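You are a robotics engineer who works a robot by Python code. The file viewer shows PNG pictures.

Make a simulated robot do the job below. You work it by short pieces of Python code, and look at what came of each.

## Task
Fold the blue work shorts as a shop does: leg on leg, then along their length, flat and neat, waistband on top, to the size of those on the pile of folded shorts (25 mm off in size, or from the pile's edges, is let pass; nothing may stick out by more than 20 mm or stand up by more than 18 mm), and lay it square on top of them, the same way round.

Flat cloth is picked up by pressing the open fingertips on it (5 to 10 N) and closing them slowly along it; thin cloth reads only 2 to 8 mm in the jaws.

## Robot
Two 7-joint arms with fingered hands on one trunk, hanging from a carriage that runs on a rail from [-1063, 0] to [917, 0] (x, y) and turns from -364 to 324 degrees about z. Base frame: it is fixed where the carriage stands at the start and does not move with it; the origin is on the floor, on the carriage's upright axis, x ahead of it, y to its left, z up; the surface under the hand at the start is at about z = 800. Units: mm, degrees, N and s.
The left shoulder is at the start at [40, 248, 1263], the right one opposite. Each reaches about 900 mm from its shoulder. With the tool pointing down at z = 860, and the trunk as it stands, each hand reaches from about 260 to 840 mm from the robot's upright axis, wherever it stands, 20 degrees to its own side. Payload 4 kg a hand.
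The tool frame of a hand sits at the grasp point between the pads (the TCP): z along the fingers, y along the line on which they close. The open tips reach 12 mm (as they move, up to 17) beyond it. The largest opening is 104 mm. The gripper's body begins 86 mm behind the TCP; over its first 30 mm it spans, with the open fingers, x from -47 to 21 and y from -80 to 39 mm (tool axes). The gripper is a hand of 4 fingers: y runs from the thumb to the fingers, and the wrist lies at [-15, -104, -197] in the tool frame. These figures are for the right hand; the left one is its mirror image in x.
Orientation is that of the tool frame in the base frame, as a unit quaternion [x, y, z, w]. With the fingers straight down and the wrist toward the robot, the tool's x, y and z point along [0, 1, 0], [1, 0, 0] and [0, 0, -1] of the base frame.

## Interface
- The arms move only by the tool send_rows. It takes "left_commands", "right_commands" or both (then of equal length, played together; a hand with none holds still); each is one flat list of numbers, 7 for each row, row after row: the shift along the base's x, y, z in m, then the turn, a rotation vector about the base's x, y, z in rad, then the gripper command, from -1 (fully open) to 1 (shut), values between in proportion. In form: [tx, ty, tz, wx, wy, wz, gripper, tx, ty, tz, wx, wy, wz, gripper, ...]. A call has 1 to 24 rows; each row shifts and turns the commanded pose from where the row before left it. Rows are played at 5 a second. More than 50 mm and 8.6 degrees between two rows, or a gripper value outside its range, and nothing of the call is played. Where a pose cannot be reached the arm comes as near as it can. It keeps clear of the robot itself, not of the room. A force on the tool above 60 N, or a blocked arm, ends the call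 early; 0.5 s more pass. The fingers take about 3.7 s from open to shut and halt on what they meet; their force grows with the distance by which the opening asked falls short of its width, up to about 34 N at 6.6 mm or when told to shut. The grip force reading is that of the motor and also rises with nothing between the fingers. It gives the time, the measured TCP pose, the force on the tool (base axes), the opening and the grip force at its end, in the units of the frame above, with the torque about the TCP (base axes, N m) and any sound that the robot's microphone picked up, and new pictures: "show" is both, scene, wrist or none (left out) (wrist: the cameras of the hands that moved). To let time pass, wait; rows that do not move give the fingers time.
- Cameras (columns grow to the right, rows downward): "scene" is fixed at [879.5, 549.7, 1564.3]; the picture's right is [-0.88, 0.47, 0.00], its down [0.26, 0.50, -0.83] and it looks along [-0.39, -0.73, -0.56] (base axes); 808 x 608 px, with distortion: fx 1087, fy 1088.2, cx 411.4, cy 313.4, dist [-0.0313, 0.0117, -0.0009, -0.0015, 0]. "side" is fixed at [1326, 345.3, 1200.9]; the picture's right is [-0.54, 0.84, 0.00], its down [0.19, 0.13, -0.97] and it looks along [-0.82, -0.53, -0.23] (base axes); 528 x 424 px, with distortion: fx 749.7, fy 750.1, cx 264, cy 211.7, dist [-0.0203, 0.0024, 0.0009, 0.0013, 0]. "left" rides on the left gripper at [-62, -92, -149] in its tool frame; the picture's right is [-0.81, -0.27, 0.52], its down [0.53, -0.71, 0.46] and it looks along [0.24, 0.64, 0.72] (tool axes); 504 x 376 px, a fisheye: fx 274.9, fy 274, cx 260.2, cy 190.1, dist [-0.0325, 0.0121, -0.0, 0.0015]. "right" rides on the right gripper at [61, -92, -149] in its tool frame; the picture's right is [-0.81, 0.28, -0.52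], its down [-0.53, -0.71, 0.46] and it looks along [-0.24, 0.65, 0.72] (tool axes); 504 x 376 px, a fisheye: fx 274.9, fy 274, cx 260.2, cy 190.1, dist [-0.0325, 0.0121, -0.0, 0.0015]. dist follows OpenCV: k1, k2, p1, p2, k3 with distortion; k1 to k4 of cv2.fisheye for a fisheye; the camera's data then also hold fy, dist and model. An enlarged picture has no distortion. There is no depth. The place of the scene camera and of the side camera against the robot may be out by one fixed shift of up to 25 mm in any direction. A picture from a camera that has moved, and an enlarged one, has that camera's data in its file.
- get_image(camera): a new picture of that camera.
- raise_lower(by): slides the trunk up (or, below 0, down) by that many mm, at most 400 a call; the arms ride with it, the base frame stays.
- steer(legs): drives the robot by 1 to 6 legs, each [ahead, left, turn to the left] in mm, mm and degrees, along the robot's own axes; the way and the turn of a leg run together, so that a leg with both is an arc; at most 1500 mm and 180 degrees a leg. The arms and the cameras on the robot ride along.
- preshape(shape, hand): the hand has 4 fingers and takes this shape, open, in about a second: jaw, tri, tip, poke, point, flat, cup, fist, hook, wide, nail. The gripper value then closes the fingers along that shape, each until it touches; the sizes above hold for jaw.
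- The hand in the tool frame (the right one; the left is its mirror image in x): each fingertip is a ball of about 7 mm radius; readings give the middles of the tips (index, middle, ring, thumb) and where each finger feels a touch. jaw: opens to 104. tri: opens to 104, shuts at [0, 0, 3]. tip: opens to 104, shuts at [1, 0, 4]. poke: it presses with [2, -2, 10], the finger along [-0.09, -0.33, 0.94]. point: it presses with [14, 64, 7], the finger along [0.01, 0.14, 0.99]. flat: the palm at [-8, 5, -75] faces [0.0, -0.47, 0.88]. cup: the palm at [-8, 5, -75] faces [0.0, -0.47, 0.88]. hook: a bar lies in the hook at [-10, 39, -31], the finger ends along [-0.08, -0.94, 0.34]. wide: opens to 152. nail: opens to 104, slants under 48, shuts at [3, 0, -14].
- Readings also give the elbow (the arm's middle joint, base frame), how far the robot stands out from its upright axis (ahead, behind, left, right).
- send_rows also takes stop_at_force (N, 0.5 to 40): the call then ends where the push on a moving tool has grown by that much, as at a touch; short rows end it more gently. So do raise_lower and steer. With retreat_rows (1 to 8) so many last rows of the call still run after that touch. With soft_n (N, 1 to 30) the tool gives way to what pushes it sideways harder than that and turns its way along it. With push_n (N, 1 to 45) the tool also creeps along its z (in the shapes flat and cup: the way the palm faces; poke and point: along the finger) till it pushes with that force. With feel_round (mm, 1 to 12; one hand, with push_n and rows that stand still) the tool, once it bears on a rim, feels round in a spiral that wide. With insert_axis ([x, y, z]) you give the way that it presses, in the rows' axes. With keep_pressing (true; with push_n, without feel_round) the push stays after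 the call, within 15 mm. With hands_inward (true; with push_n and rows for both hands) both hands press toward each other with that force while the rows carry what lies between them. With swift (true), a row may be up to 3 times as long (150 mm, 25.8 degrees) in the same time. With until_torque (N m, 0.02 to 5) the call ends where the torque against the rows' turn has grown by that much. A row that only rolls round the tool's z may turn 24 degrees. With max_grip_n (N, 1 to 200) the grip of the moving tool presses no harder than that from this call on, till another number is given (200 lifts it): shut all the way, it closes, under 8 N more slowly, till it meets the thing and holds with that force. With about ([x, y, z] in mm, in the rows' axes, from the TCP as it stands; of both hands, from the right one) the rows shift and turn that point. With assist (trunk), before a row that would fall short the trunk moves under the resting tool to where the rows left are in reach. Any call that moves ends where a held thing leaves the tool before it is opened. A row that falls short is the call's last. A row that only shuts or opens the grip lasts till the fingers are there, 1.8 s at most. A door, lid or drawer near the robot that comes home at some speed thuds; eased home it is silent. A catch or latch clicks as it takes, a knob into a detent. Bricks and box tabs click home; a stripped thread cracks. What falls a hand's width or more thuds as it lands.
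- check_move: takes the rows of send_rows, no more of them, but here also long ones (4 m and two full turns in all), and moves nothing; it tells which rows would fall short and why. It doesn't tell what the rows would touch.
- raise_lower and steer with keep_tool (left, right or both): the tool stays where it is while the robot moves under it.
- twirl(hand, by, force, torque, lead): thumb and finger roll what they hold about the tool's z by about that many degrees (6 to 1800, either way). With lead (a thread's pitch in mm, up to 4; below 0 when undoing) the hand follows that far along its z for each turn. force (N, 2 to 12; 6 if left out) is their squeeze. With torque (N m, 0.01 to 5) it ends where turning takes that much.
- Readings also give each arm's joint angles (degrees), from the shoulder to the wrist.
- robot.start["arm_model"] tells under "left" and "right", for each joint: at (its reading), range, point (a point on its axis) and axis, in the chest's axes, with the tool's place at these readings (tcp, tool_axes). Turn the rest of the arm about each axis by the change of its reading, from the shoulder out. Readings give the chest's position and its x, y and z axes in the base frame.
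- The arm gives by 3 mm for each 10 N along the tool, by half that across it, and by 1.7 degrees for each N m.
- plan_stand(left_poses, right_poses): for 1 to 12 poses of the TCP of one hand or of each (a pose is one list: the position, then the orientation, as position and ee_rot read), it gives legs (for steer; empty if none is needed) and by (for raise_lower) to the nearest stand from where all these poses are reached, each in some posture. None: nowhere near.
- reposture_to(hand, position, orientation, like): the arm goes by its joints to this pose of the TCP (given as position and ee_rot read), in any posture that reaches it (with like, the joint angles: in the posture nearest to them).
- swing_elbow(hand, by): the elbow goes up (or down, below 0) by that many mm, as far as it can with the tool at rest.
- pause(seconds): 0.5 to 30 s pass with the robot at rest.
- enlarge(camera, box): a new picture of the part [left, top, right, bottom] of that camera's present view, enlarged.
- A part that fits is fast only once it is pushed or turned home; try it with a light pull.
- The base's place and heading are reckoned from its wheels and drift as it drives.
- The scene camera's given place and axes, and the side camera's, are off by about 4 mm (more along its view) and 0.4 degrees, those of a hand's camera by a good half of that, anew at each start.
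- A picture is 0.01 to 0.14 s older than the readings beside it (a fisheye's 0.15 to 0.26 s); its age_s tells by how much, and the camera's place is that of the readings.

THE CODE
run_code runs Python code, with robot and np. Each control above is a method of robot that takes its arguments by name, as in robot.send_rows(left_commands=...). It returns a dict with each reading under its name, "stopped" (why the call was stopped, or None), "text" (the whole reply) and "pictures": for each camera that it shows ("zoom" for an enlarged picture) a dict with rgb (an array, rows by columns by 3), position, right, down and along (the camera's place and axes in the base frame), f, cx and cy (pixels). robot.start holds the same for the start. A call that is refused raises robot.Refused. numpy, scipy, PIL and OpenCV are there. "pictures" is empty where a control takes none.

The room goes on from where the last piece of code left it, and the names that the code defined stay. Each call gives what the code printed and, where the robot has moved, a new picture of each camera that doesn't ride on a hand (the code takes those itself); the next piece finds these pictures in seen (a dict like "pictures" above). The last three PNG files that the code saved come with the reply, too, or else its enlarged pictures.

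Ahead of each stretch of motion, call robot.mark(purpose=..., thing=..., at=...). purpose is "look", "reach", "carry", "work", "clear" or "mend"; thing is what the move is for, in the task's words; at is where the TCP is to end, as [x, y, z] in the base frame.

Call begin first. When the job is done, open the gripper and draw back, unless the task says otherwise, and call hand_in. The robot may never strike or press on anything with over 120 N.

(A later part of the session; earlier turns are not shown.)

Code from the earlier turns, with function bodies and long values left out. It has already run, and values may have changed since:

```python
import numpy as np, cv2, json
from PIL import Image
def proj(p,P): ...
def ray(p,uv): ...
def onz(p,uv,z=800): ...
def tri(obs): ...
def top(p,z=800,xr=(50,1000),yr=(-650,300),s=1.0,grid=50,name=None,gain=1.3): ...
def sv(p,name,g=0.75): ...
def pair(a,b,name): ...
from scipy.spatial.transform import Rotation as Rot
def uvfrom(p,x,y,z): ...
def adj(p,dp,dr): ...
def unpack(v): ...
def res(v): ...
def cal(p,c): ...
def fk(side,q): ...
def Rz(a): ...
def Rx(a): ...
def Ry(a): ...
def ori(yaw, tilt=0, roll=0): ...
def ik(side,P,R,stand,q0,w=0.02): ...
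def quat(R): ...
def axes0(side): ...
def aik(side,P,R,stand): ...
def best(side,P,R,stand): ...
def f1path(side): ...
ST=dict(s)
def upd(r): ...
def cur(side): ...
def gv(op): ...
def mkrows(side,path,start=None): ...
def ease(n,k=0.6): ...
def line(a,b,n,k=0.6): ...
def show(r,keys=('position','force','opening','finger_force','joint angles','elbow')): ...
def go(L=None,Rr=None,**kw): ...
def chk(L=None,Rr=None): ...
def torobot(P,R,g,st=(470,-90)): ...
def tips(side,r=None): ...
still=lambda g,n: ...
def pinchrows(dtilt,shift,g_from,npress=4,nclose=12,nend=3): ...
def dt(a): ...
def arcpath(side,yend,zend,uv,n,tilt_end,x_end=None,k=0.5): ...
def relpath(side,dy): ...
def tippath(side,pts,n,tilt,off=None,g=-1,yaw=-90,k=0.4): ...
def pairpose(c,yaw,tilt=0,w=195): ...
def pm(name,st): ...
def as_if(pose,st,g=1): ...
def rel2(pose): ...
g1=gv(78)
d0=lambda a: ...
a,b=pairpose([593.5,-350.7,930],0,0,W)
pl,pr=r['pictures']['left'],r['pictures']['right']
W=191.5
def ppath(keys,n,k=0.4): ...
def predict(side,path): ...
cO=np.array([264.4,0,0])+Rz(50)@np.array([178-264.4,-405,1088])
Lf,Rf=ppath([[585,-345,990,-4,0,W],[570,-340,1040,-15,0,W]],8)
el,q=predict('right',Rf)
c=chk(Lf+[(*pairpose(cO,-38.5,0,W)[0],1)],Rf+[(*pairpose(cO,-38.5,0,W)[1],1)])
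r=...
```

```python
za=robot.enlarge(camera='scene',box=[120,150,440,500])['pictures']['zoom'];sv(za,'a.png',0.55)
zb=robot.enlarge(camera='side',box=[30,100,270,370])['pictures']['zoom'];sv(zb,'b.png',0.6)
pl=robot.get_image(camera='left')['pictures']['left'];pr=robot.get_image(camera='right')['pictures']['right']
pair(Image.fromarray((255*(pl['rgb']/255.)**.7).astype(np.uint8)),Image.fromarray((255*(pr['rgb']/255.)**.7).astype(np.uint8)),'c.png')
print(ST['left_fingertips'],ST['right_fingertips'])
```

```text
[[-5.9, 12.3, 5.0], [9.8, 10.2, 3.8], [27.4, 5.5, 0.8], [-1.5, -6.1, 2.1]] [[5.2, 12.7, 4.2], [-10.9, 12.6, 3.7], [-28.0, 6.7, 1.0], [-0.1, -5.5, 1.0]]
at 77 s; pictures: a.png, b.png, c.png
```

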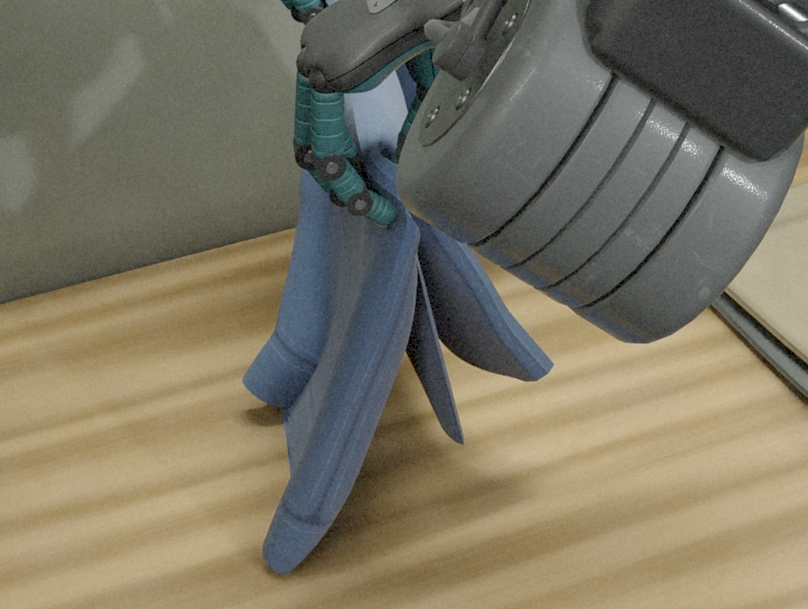

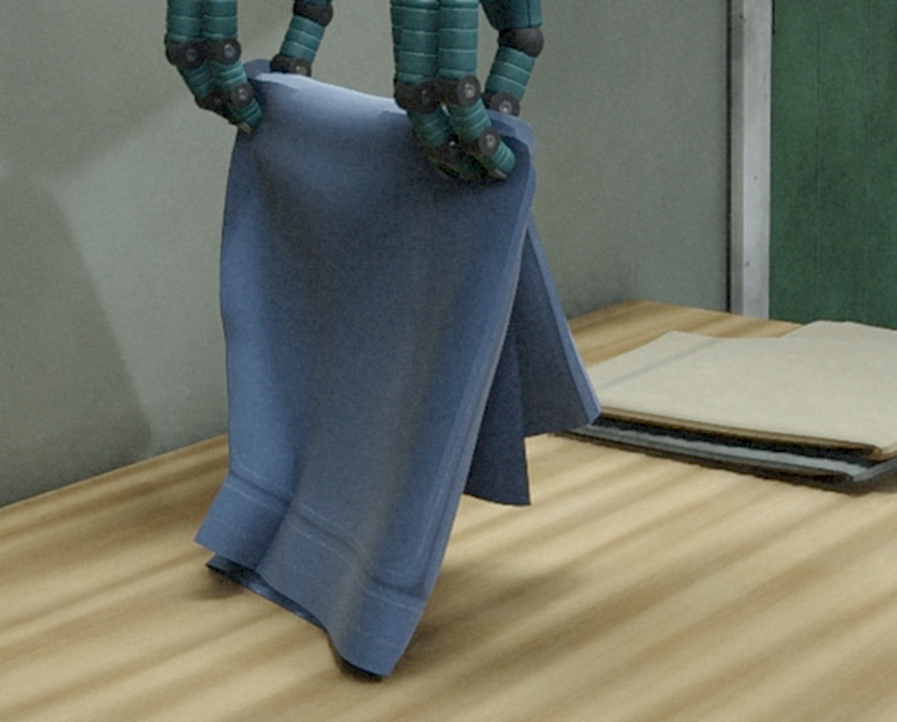

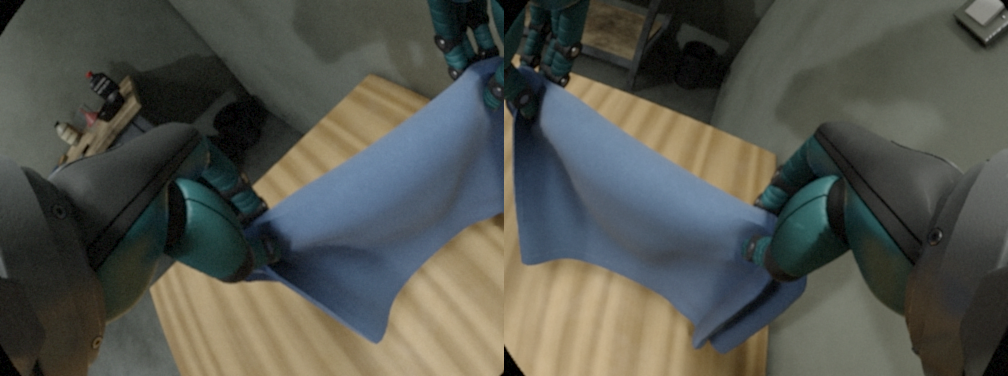

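```python
zac=cal(za,'scene');zbc=cal(zb,'side')
cen=(cur('left')[0]+cur('right')[0])/2
def rel(X,yaw=-15):return Rz(-yaw)@(X-cen)
for n,a,b in[('outer leg inner hem',(551,368),(599,415)),('inner leg inner hem',(462,443),(529,504)),('waist centre',(280,572),(385,675)),('waist side',(245,380),(196,543))]:
    X,e=tri([(zac,a),(zbc,np.array(b)/1.7)]);print(n,X,e,'rel (fwd,left,up)',rel(X))
X,e=tri([(pl,(381,342)),(pr,(524-504,263))]);print('outer leg inner hem (hand cams)',X,e,rel(X))
for n,u in[('outer leg outer hem',(697-504,347)),('inner leg outer hem',(722-504,352))]:
    d=ray(pr,u)[0]
    for L in(195,205):
        ts=np.arange(100,500.);Xs=pr['position']+ts[:,None]*d;i=np.argmin(abs(np.linalg.norm(Xs-cur('right')[0],axis=1)-L)+(ts<250)*999);print(n,L,Xs[i],rel(Xs[i]))
```

```text
outer leg inner hem [ 501.7 -241.   887. ] [1. 1.] rel (fwd,left,up) [ -91.4   77.6 -152.9]
inner leg inner hem [ 560.8 -241.1  853.9] [0.2 0.2] rel (fwd,left,up) [ -34.3   92.9 -186.1]
waist centre [ 678.6 -234.8  806.5] [0.8 0.8] rel (fwd,left,up) [  77.8  129.4 -233.4]
waist side [ 646.8 -391.2  829.2] [0.2 0.2] rel (fwd,left,up) [  87.5  -29.9 -210.7]
outer leg inner hem (hand cams) [ 499.8 -249.8  914. ] [0.5 0.5] [ -91.    68.6 -125.9]
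outer leg outer hem 195 [ 468.  -454.1  862.2] [ -68.9 -136.9 -177.7]
outer leg outer hem 205 [ 467.8 -457.4  851.7] [ -68.2 -140.1 -188.2]
inner leg outer hem 195 [ 465.9 -483.9  868.9] [ -63.1 -166.2 -171.1]
inner leg outer hem 205 [ 465.7 -488.1  858.7] [ -62.3 -170.4 -181.2]
at 77 s; pictures: none, as the robot has not moved
```

```python
cO=np.array([264.4,0,0])+Rz(50)@np.array([180-264.4,-402,1078]);print(cO)
Lf,Rf=ppath([[555,-335,1066,-22,10,W],list(cO)+[-38,38,W]],12)
el,q=predict('right',Rf);print(el[:,1].min(),el[-1],q);el2,q2=predict('left',Lf);print(el2[-1],q2)
c=chk(Lf,Rf)
if 'every row' in c['text'] and el[:,1].min()>-505:
    robot.mark(purpose='carry',thing='folded blue work shorts to the pile',at=[84,-405,1078])
    r=go(Lf,Rf)
    if not r['stopped']:
        r=upd(robot.steer(legs=[[0,0,-50]]));show(r)
        za=robot.enlarge(camera='scene',box=[380,0,808,420])['pictures']['zoom'];sv(za,'a.png',0.55)
        zb=robot.enlarge(camera='side',box=[160,50,440,310])['pictures']['zoom'];sv(zb,'b.png',0.6)
```

```text
[ 518.1 -323.1 1078. ]
-483.84373650684097 [ -11.7 -410.1 1304.1] [ -0.6  53.1 -61.6 120.4 -59.7 -59.9 102.2]
[ 665.8  125.2 1275.8] [  38.9   24.2 -105.6  108.1  -40.6  -96.3  105.7]
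every row is in reach
left fingertips at the last pose, as now bent (base frame): [[584.0, -260.0, 1082.0], [592.0, -247.0, 1081.0], [598.0, -230.0, 1081.0], [574.0, -247.0, 1073.0]]
right fingertips at the last pose, as now bent (base frame): [[473.0, -402.0, 1083.0], [462.0, -414.0, 1082.0], [447.0, -424.0, 1081.0], [456.0, -396.0, 1073.0]]
t 79.6 stopped None base [264.4, -0.8, -40.0] chest [264.2, -0.5, 1520.9]
  left position=[576.9, -248.2, 1077.9] force=[0.5, -0.1, -1.2] opening=2.2 finger_force=33.9 joint angles=[38.3, 24.6, -105.0, 108.2, -41.5, -96.1, 105.5] elbow=[665.9, 125.9, 1274.2]
  right position=[458.6, -398.5, 1078.3] force=[-0.3, -0.9, -1.0] opening=4.3 finger_force=34.0 joint angles=[-1.7, 52.4, -60.3, 120.2, -60.3, -58.9, 101.8] elbow=[-16.1, -404.0, 1301.0]
  | left joints allow a turn about the tool's z of: [140.0, -110.0]
  | right joints allow a turn about the tool's z of: [150.0, -120.0]
t 82.3 stopped None base [262.4, 1.0, -89.2] chest [264.4, -0.5, 1520.9]
  left position=[282.2, -399.2, 1077.7] force=[0.4, -1.2, -1.6] opening=2.1 finger_force=34.2 joint angles=[38.2, 24.6, -105.0, 108.2, -41.4, -96.1, 105.5] elbow=[623.1, -221.0, 1274.2]
  right position=[91.1, -408.2, 1078.0] force=[-0.4, -0.4, -0.9] opening=2.0 finger_force=34.0 joint angles=[-1.7, 52.4, -60.3, 120.2, -60.2, -58.8, 101.7] elbow=[-223.9, -52.9, 1301.2]
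at 83 s; pictures: scene, side, a.png, b.png
```

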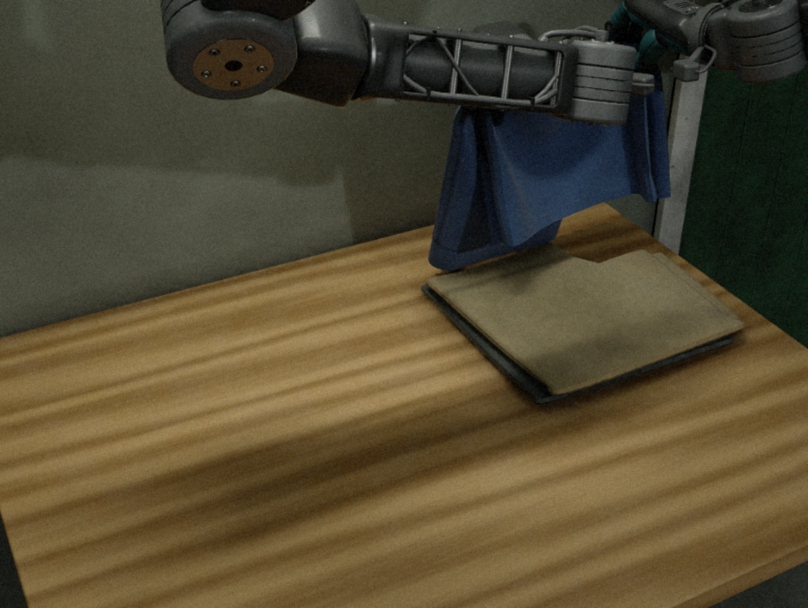

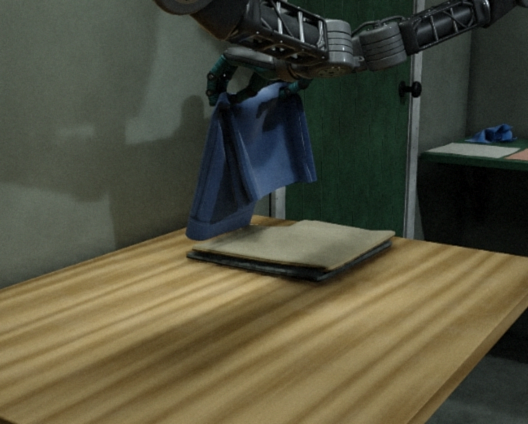

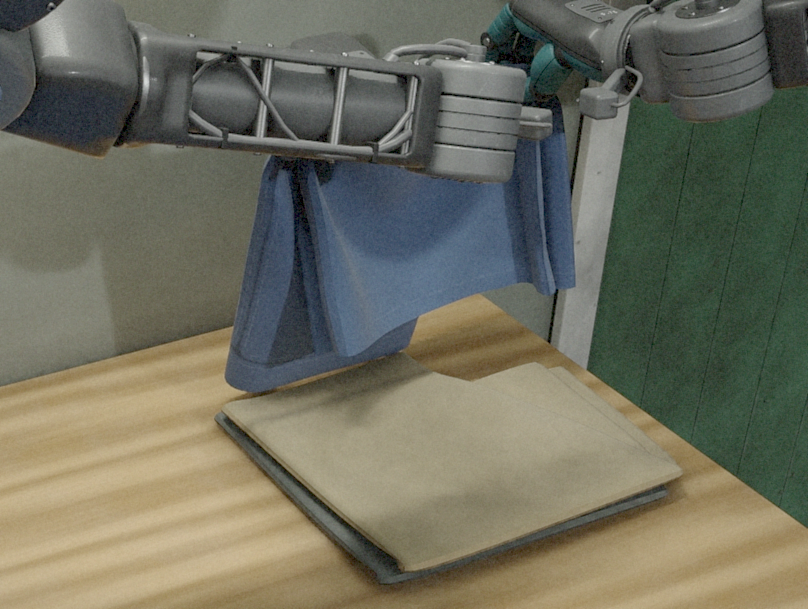

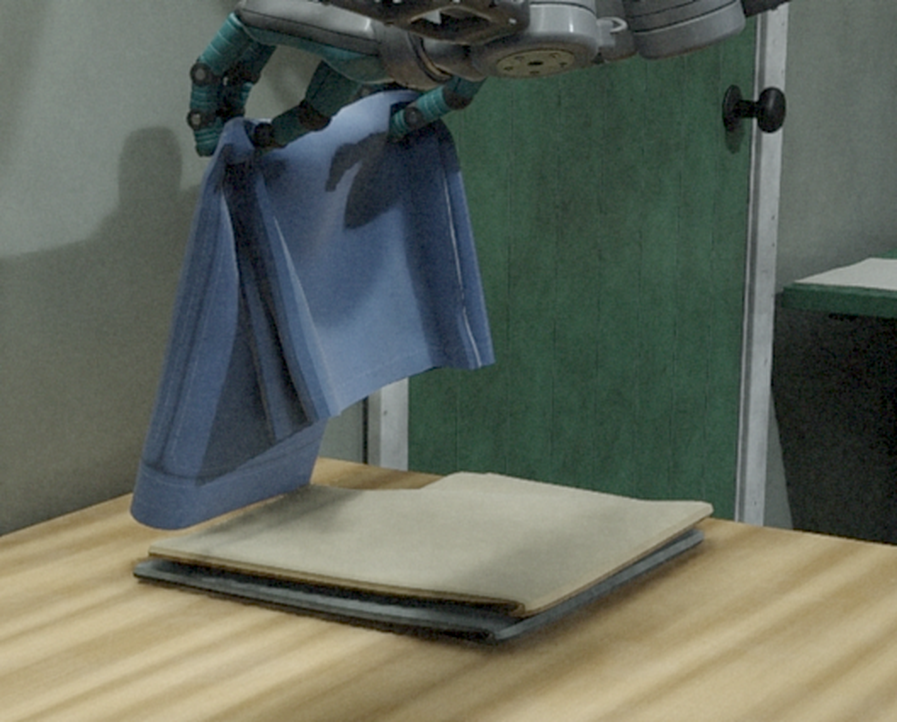

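```python
zac=cal(za,'scene');zbc=cal(zb,'side')
cen=(cur('left')[0]+cur('right')[0])/2;print(cen,ST['left_fingertips'],ST['right_fingertips'])
for n,a,b in[('outer leg inner hem',(345,357),(328,417)),('outer leg outer hem',(553,293),(478,368)),('inner leg outer hem',(575,287),(494,364)),('waist centre',(238,388),(152,526)),('R finger mid joint',(483,41),(0,0))][:4]:
    X,e=tri([(zac,a),(zbc,np.array(b)/1.7)]);print(n,X,e,X-cen)
```

```text
[ 186.6 -403.7 1077.8] [[-5.8, 12.6, 5.4], [9.8, 10.2, 3.8], [28.4, 4.4, 1.2], [-5.9, -4.1, 1.0]] [[6.5, 12.4, 4.6], [-13.9, 12.1, 4.7], [-27.9, 4.9, 1.0], [-2.3, -5.9, 1.0]]
outer leg inner hem [ 268.2 -336.4  911.8] [0.2 0.2] [  81.5   67.3 -166.1]
outer leg outer hem [  42.3 -357.9  903.8] [0.4 0.4] [-144.3   45.8 -174.1]
inner leg outer hem [  17.  -359.2  902.6] [0.2 0.2] [-169.7   44.5 -175.2]
waist centre [ 304.  -447.9  832.6] [1.1 1.1] [ 117.4  -44.2 -245.2]
at 83 s; pictures: none, as the robot has not moved
```

```python
Lf,Rf=ppath([[182,-465,1072,-88,38,W],[181,-502,1040,-88,38,W],[181,-502,995,-88,38,W],[181,-470,986,-88,38,W],[181,-420,981,-88,39,W],[181,-365,971,-88,40,W]],18,0.3)
el,q=predict('right',Rf);el2,q2=predict('left',Lf);print(el[:,1].min(),el2[:,1].min())
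c=chk(Lf,Rf)
if 'every row' in c['text']:
    robot.mark(purpose='carry',thing='folded blue work shorts: lay them on the pile',at=[85,-200,848])
    r=go(Lf,Rf)
    za=robot.enlarge(camera='scene',box=[380,80,808,420])['pictures']['zoom'];sv(za,'a.png',0.55)
    zb=robot.enlarge(camera='side',box=[150,100,430,310])['pictures']['zoom'];sv(zb,'b.png',0.6)
```

```text
-100.03008810052177 -243.0818571795992
every row is in reach
left fingertips at the last pose, as now bent (base frame): [[271.0, -376.0, 977.0], [286.0, -372.0, 975.0], [304.0, -364.0, 973.0], [270.0, -360.0, 969.0]]
right fingertips at the last pose, as now bent (base frame): [[91.0, -380.0, 975.0], [72.0, -382.0, 975.0], [57.0, -374.0, 973.0], [82.0, -364.0, 966.0]]
t 88.9 stopped None base [262.4, 1.0, -89.2] chest [264.3, -0.6, 1521.0]
  left position=[276.5, -361.4, 971.5] force=[0.0, -0.3, -1.4] opening=2.0 finger_force=34.0 joint angles=[29.4, 17.6, -109.7, 87.6, -49.0, -93.0, 118.1] elbow=[585.2, -185.1, 1239.0]
  right position=[85.1, -367.7, 970.9] force=[-0.3, -0.4, -0.5] opening=2.0 finger_force=34.1 joint angles=[-5.4, 43.9, -64.8, 99.6, -79.4, -59.8, 120.2] elbow=[-189.1, -33.0, 1268.0]
  | left joints allow a turn about the tool's z of: [310.0, -100.0]
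  | right joints allow a turn about the tool's z of: [160.0, -130.0]
at 89 s; pictures: scene, side, a.png, b.png
```

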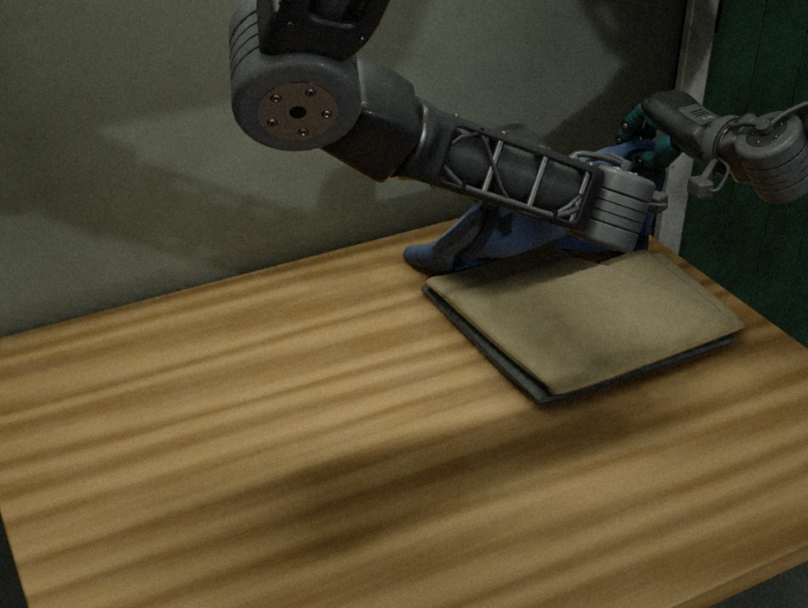

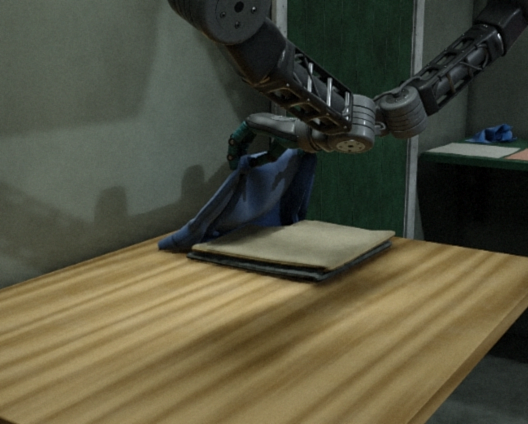

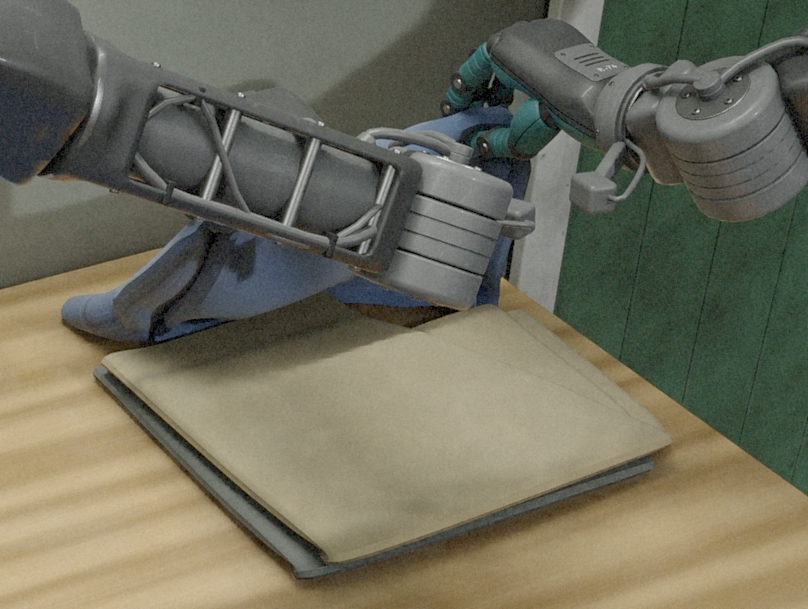

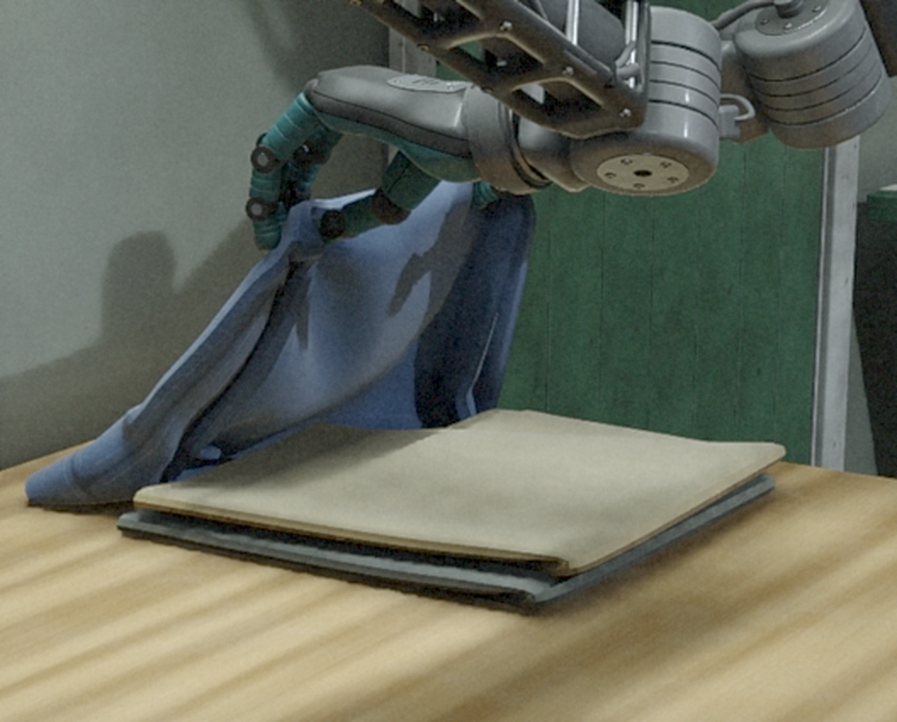

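```python
Lf,Rf=ppath([[181,-315,952,-88,41,W],[181,-268,920,-88,42,W],[181,-232,880,-88,42,W]],12,0.4)
c=chk(Lf,Rf)
if 'every row' in c['text']:
    r=go(Lf,Rf,show='wrist')
    pl,pr=r['pictures']['left'],r['pictures']['right']
    za=robot.enlarge(camera='scene',box=[380,120,808,440])['pictures']['zoom'];sv(za,'a.png',0.55)
    zb=robot.enlarge(camera='side',box=[150,130,430,310])['pictures']['zoom'];sv(zb,'b.png',0.6)
    pair(Image.fromarray((255*(pl['rgb']/255.)**.7).astype(np.uint8)),Image.fromarray((255*(pr['rgb']/255.)**.7).astype(np.uint8)),'c.png')
    print(tips('left'),tips('right'))
```

```text
every row is in reach
left fingertips at the last pose, as now bent (base frame): [[271.0, -243.0, 886.0], [287.0, -238.0, 884.0], [304.0, -231.0, 882.0], [269.0, -227.0, 877.0]]
right fingertips at the last pose, as now bent (base frame): [[92.0, -248.0, 884.0], [72.0, -249.0, 885.0], [58.0, -241.0, 883.0], [82.0, -232.0, 875.0]]
t 92.1 stopped None base [262.4, 1.0, -89.2] chest [264.3, -0.7, 1520.9]
  left position=[277.1, -229.1, 880.4] force=[0.1, -1.0, -1.1] opening=2.0 finger_force=33.6 joint angles=[9.0, 9.0, -109.5, 62.9, -64.4, -95.7, 130.8] elbow=[535.0, -79.0, 1198.1]
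  right position=[85.3, -235.7, 880.4] force=[-0.8, -1.1, -0.1] opening=2.0 finger_force=34.1 joint angles=[-12.9, 34.3, -72.4, 77.9, -95.9, -73.2, 137.3] elbow=[-143.1, 11.0, 1241.0]
  | left joints allow a turn about the tool's z of: [240.0, -60.0]
  | right joints allow a turn about the tool's z of: [100.0, -90.0]
[[ 272.1 -243.8  885.8]
 [ 287.2 -238.9  884.5]
 [ 305.6 -232.2  882.5]
 [ 270.2 -227.8  877.3]] [[  92.2 -247.8  885.2]
 [  71.8 -248.3  885. ]
 [  57.6 -240.9  883. ]
 [  82.9 -232.   875.7]]
at 92 s; pictures: scene, side, a.png, b.png, c.png
```

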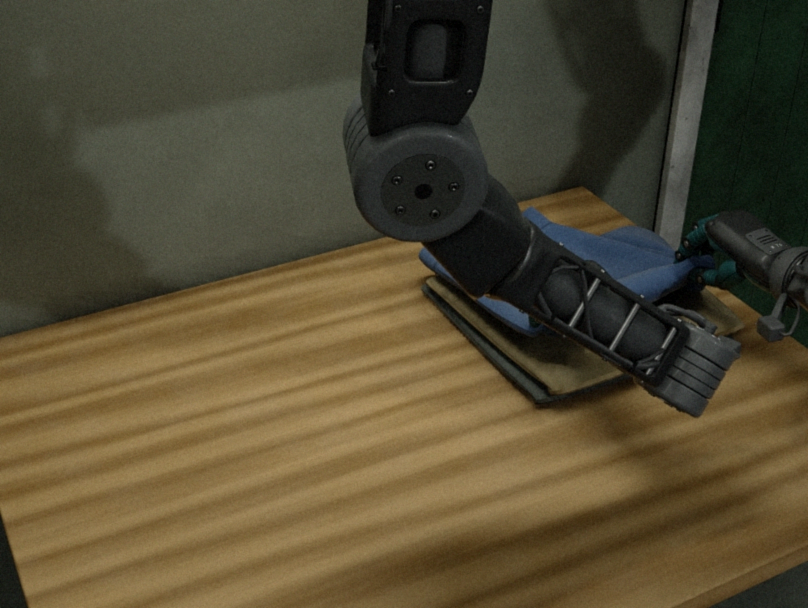

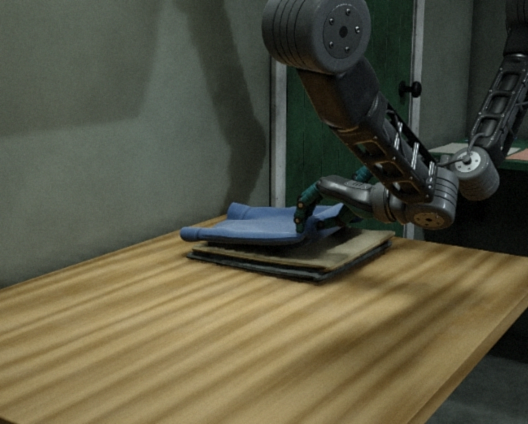

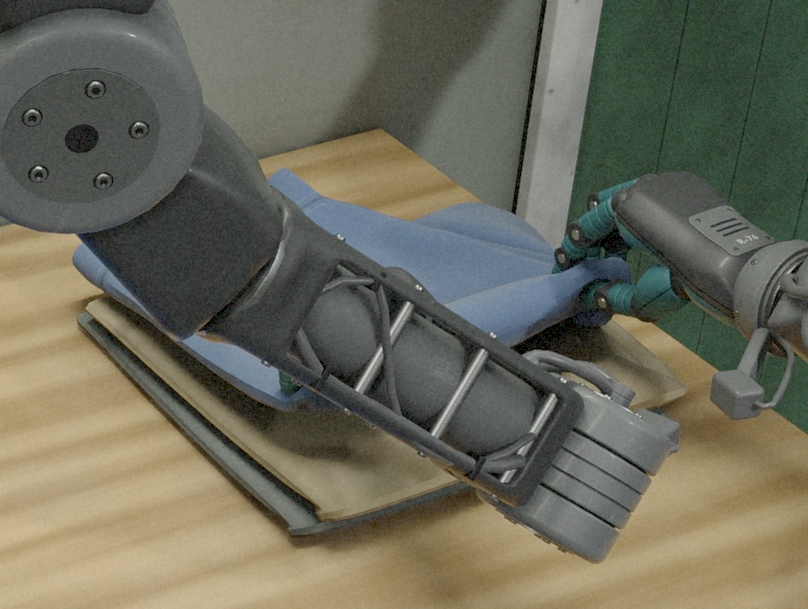

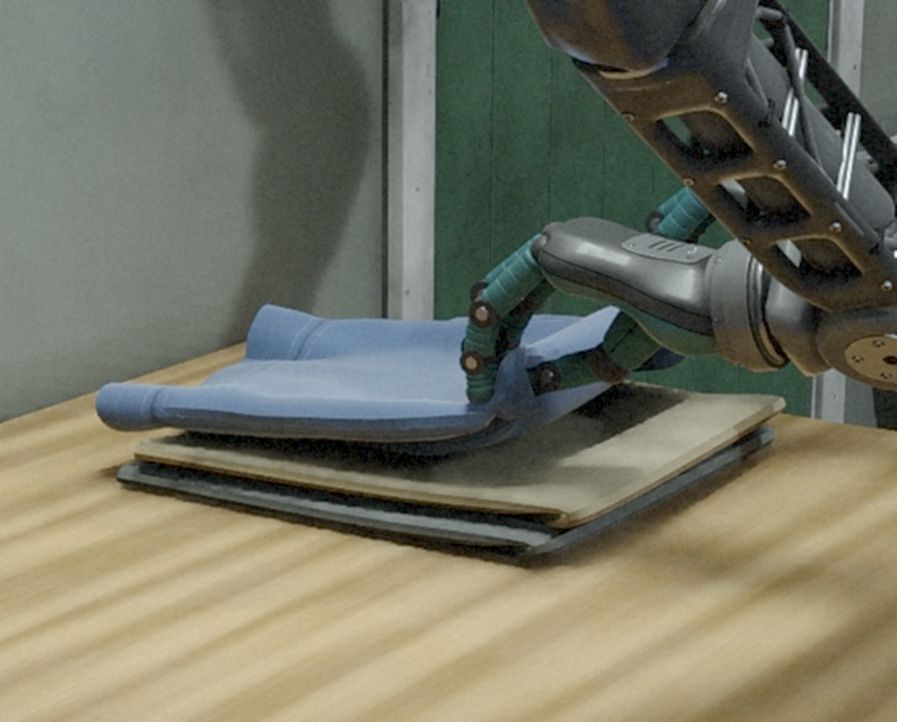

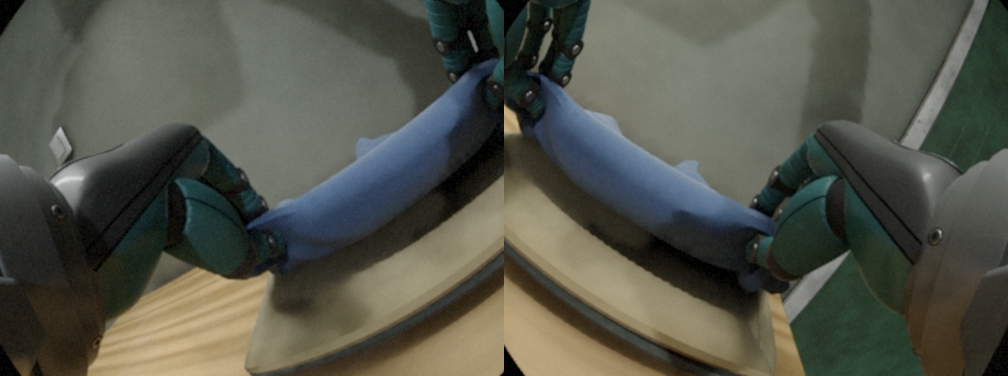

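```python
zac=cal(za,'scene');zbc=cal(zb,'side')
for n,a,b in[('waist centre apex',(75,262),(100,405)),('waist side top',(285,170),(268,306)),('fold/centre',(290,408),(490,428)),('L ring tip',(289,382),(480,392)),('khaki fold/centre',(321,516),(562,522)),('khaki waist/centre',(88,305),(137,450)),('khaki fold/side',(685,392),(784,402))]:
    X,e=tri([(zac,a),(zbc,np.array(b)/1.7)]);print(n,X,e)
print('R thumb tip',onz(zac,[(602,298)],876))
pair(top(pl,z=828,xr=(-20,380),yr=(-330,-100),s=2,gain=1.6),top(pr,z=828,xr=(-20,380),yr=(-330,-100),s=2,gain=1.6),'a.png')
top(zac,z=845,xr=(-30,400),yr=(-520,-100),s=2,name='b.png',gain=1.7)
```

```text
waist centre apex [ 322.1 -460.4  845.3] [0.8 0.8]
waist side top [ 153.9 -466.1  869.7] [0.5 0.5]
fold/centre [ 304.5 -224.1  865.7] [1.9 1.9]
L ring tip [ 304.3 -229.   882.6] [0.4 0.4]
khaki fold/centre [ 312.8 -175.7  825.2] [0.2 0.2]
khaki waist/centre [ 325.3 -433.9  825.5] [0.8 0.8]
khaki fold/side [  43.8 -174.3  827. ] [0.7 0.7]
R thumb tip [[  75.7 -225.6  876. ]]
at 92 s; pictures: a.png, b.png
```

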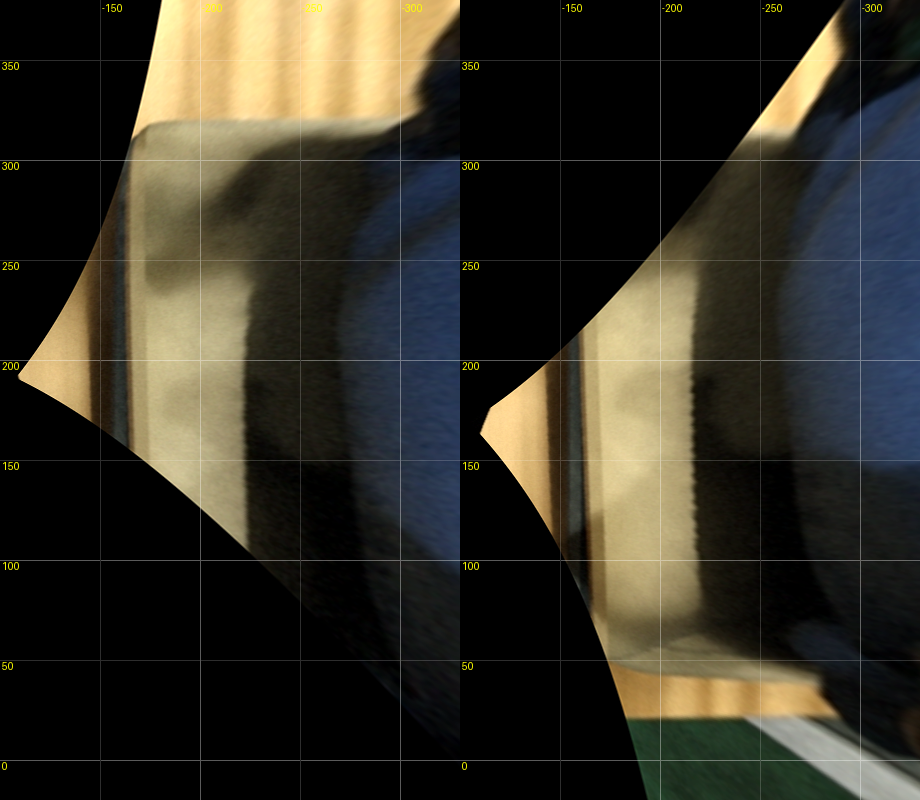

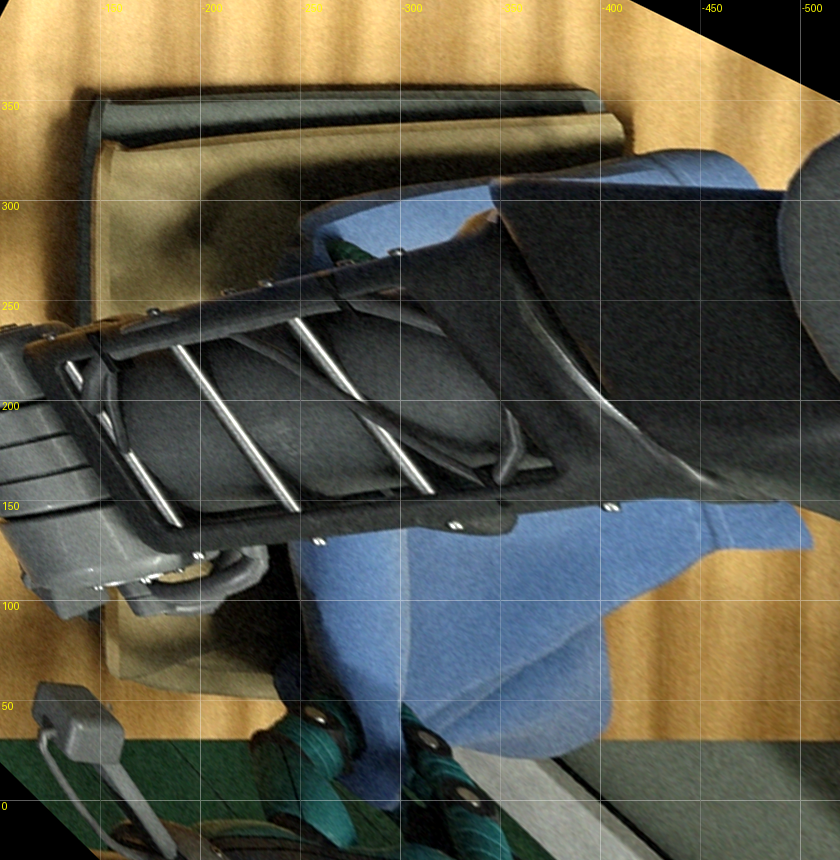

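```python
Lf,Rf=ppath([[183,-214,862,-88.3,43,W],[184,-202,851,-88.5,44,W]],7,0.6)
c=chk(Lf,Rf)
if 'every row' in c['text']:
    robot.mark(purpose='carry',thing='folded blue work shorts: lay them on the pile',at=Rf[-1][0].round().tolist())
    r=go(Lf,Rf,show='wrist')
    pl,pr=r['pictures']['left'],r['pictures']['right']
    za=robot.enlarge(camera='scene',box=[380,120,808,440])['pictures']['zoom'];sv(za,'a.png',0.55)
    zb=robot.enlarge(camera='side',box=[150,130,430,310])['pictures']['zoom'];sv(zb,'b.png',0.6)
    pair(Image.fromarray((255*(pl['rgb']/255.)**.7).astype(np.uint8)),Image.fromarray((255*(pr['rgb']/255.)**.7).astype(np.uint8)),'c.png')
    print(tips('left'),tips('right'))
```

```text
every row is in reach
left fingertips at the last pose, as now bent (base frame): [[273.0, -213.0, 857.0], [289.0, -209.0, 855.0], [307.0, -202.0, 852.0], [272.0, -198.0, 848.0]]
right fingertips at the last pose, as now bent (base frame): [[95.0, -216.0, 855.0], [75.0, -218.0, 856.0], [60.0, -209.0, 853.0], [85.0, -201.0, 846.0]]
t 94.1 stopped None base [262.4, 1.0, -89.2] chest [264.1, -1.0, 1520.8]
  left position=[279.3, -200.4, 851.0] force=[0.6, -1.1, 2.5] opening=2.0 finger_force=34.0 joint angles=[3.8, 2.9, -110.2, 47.6, -66.6, -96.0, 139.1] elbow=[501.0, -49.1, 1195.1]
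  right position=[88.5, -206.4, 851.9] force=[-0.9, -2.6, 3.4] opening=2.0 finger_force=34.3 joint angles=[-13.1, 27.7, -74.5, 64.4, -100.5, -79.0, 145.0] elbow=[-109.1, 17.0, 1225.9]
  | left joints allow a turn about the tool's z of: [230.0, -40.0]
  | right joints allow a turn about the tool's z of: [50.0, -100.0]
[[ 274.2 -214.9  856.9]
 [ 289.4 -210.1  855.3]
 [ 307.8 -203.6  853.1]
 [ 272.4 -199.2  847.9]] [[  95.3 -218.3  857.3]
 [  74.9 -218.7  857. ]
 [  60.4 -212.   855.7]
 [  86.1 -203.   847. ]]
at 94 s; pictures: scene, side, a.png, b.png, c.png
```

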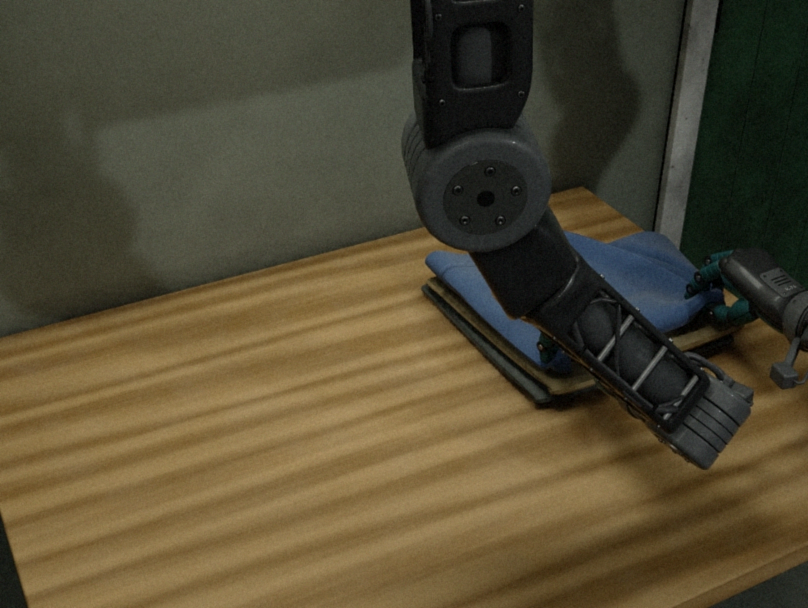

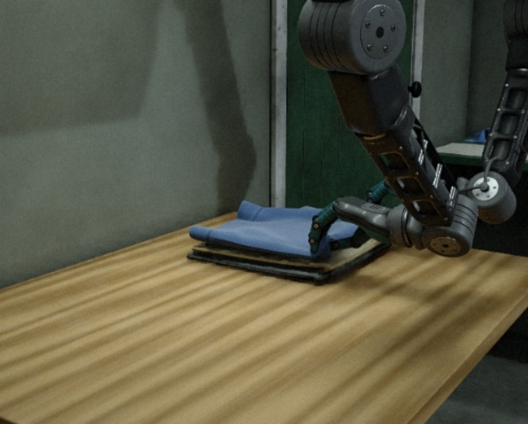

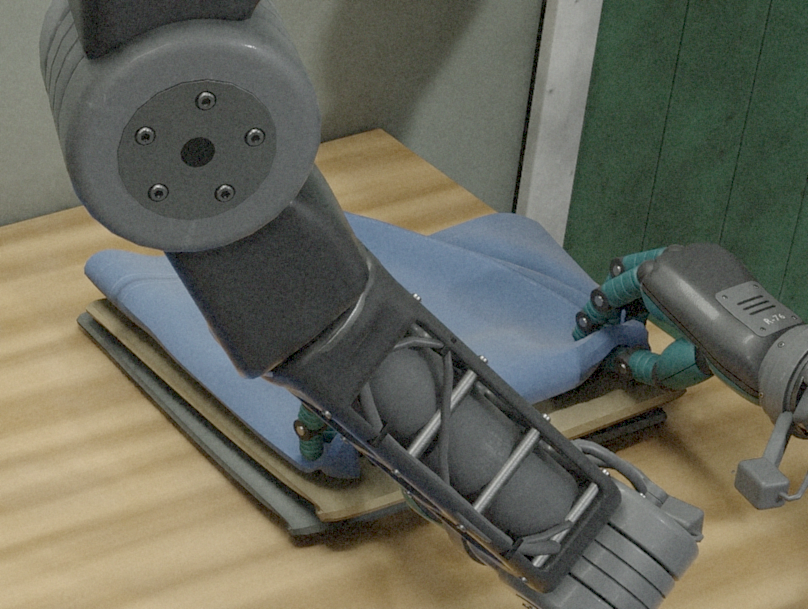

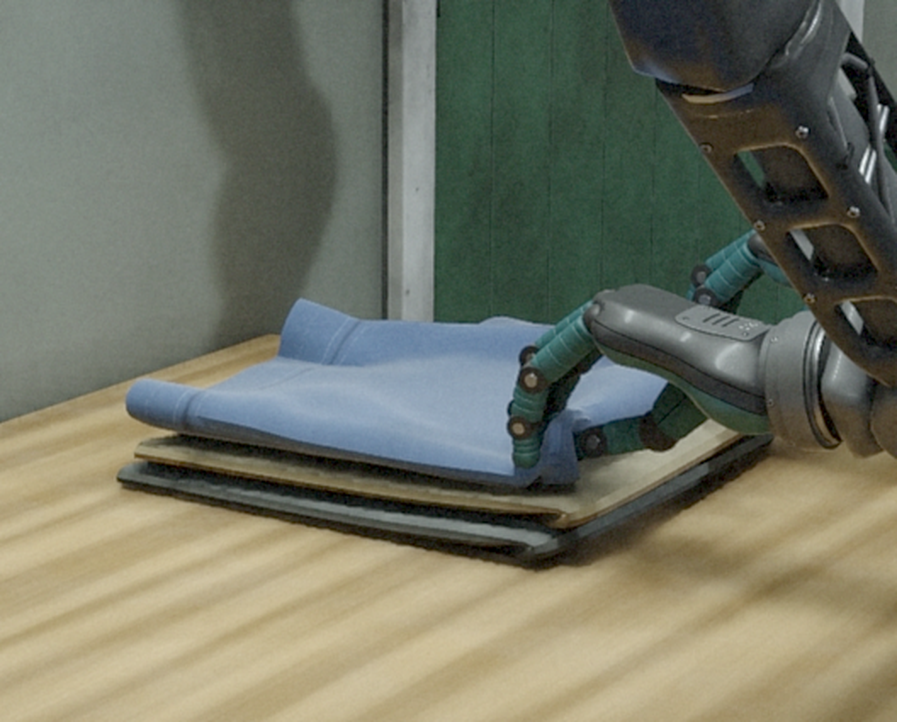

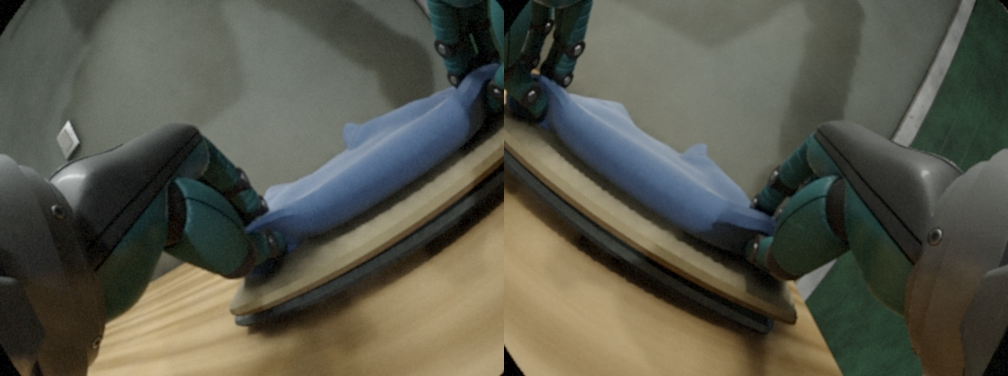

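```python
zac=cal(za,'scene');zbc=cal(zb,'side')
X,e=tri([(zac,(86,268)),(zbc,np.array((128,400))/1.7)]);print('waist centre apex',X,e)
dy=float(np.clip(-434-X[1],0,8));print(dy)
def relpath2(side):
    P,R=cur(side);o=[];P=P+[0,dy,2.5];o.append((P,R,1))
    for i in range(1,10):
        op=56*i/9;o.append((P+R[:,1]*op/2*0.85+[0,6*i/9,0],R,gv(op)))
    P=o[-1][0]
    o+=line(o[-1],(P+[0,45,4],R,gv(66)),4,k=0.2)
    o+=line(o[-1],(P+[0,85,40],ori(-88.5,35),gv(76)),3,k=0)
    o+=line(o[-1],(P+[0,105,120],ori(-88.5,12),gv(90)),5,k=0.3)
    return o
Lf=relpath2('left');Rf=relpath2('right');print(len(Lf),Lf[9][0],Lf[-1][0])
c=chk(Lf,Rf)
if 'every row' in c['text']:
    robot.mark(purpose='clear',thing='folded blue work shorts on the pile',at=Rf[-1][0].round().tolist())
    r=go(Lf,Rf,show='wrist')
    pl,pr=r['pictures']['left'],r['pictures']['right']
    za=robot.enlarge(camera='scene',box=[400,170,780,440])['pictures']['zoom'];sv(za,'a.png',0.55)
    zb=robot.enlarge(camera='side',box=[170,160,410,310])['pictures']['zoom'];sv(zb,'b.png',0.6)
    pair(Image.fromarray((255*(pl['rgb']/255.)**.7).astype(np.uint8)),Image.fromarray((255*(pr['rgb']/255.)**.7).astype(np.uint8)),'c.png')
```

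```text
waist centre apex [ 325.  -438.8  852.4] [0.1 0.1]
4.824736815244023
22 [ 279.8 -206.7  870. ] [ 279.8 -101.7  990. ]
every row is in reach
left fingertips at the last pose, as now bent (base frame): [[274.0, -115.0, 987.0], [290.0, -111.0, 987.0], [308.0, -104.0, 989.0], [273.0, -98.0, 988.0]]
right fingertips at the last pose, as now bent (base frame): [[95.0, -118.0, 988.0], [75.0, -120.0, 988.0], [61.0, -112.0, 991.0], [85.0, -100.0, 988.0]]
t 99.5 stopped None base [262.4, 1.0, -89.2] chest [264.3, -0.2, 1520.5]
  left position=[280.8, -100.2, 989.0] force=[0.5, -0.1, -0.3] opening=88.5 finger_force=0.1 joint angles=[-1.3, 27.1, -101.8, 111.8, -54.6, -96.2, 101.6] elbow=[633.9, -24.0, 1218.2]
  right position=[88.3, -105.1, 990.8] force=[-0.6, -0.5, -0.2] opening=90.4 finger_force=0.0 joint angles=[-28.8, 56.1, -72.1, 124.6, -67.2, -70.7, 105.8] elbow=[-237.0, 46.0, 1336.0]
  | left joints allow a turn about the tool's z of: [290.0, -110.0]
  | right joints allow a turn about the tool's z of: [160.0, -80.0]
at 99 s; pictures: scene, side, a.png, b.png, c.png
```

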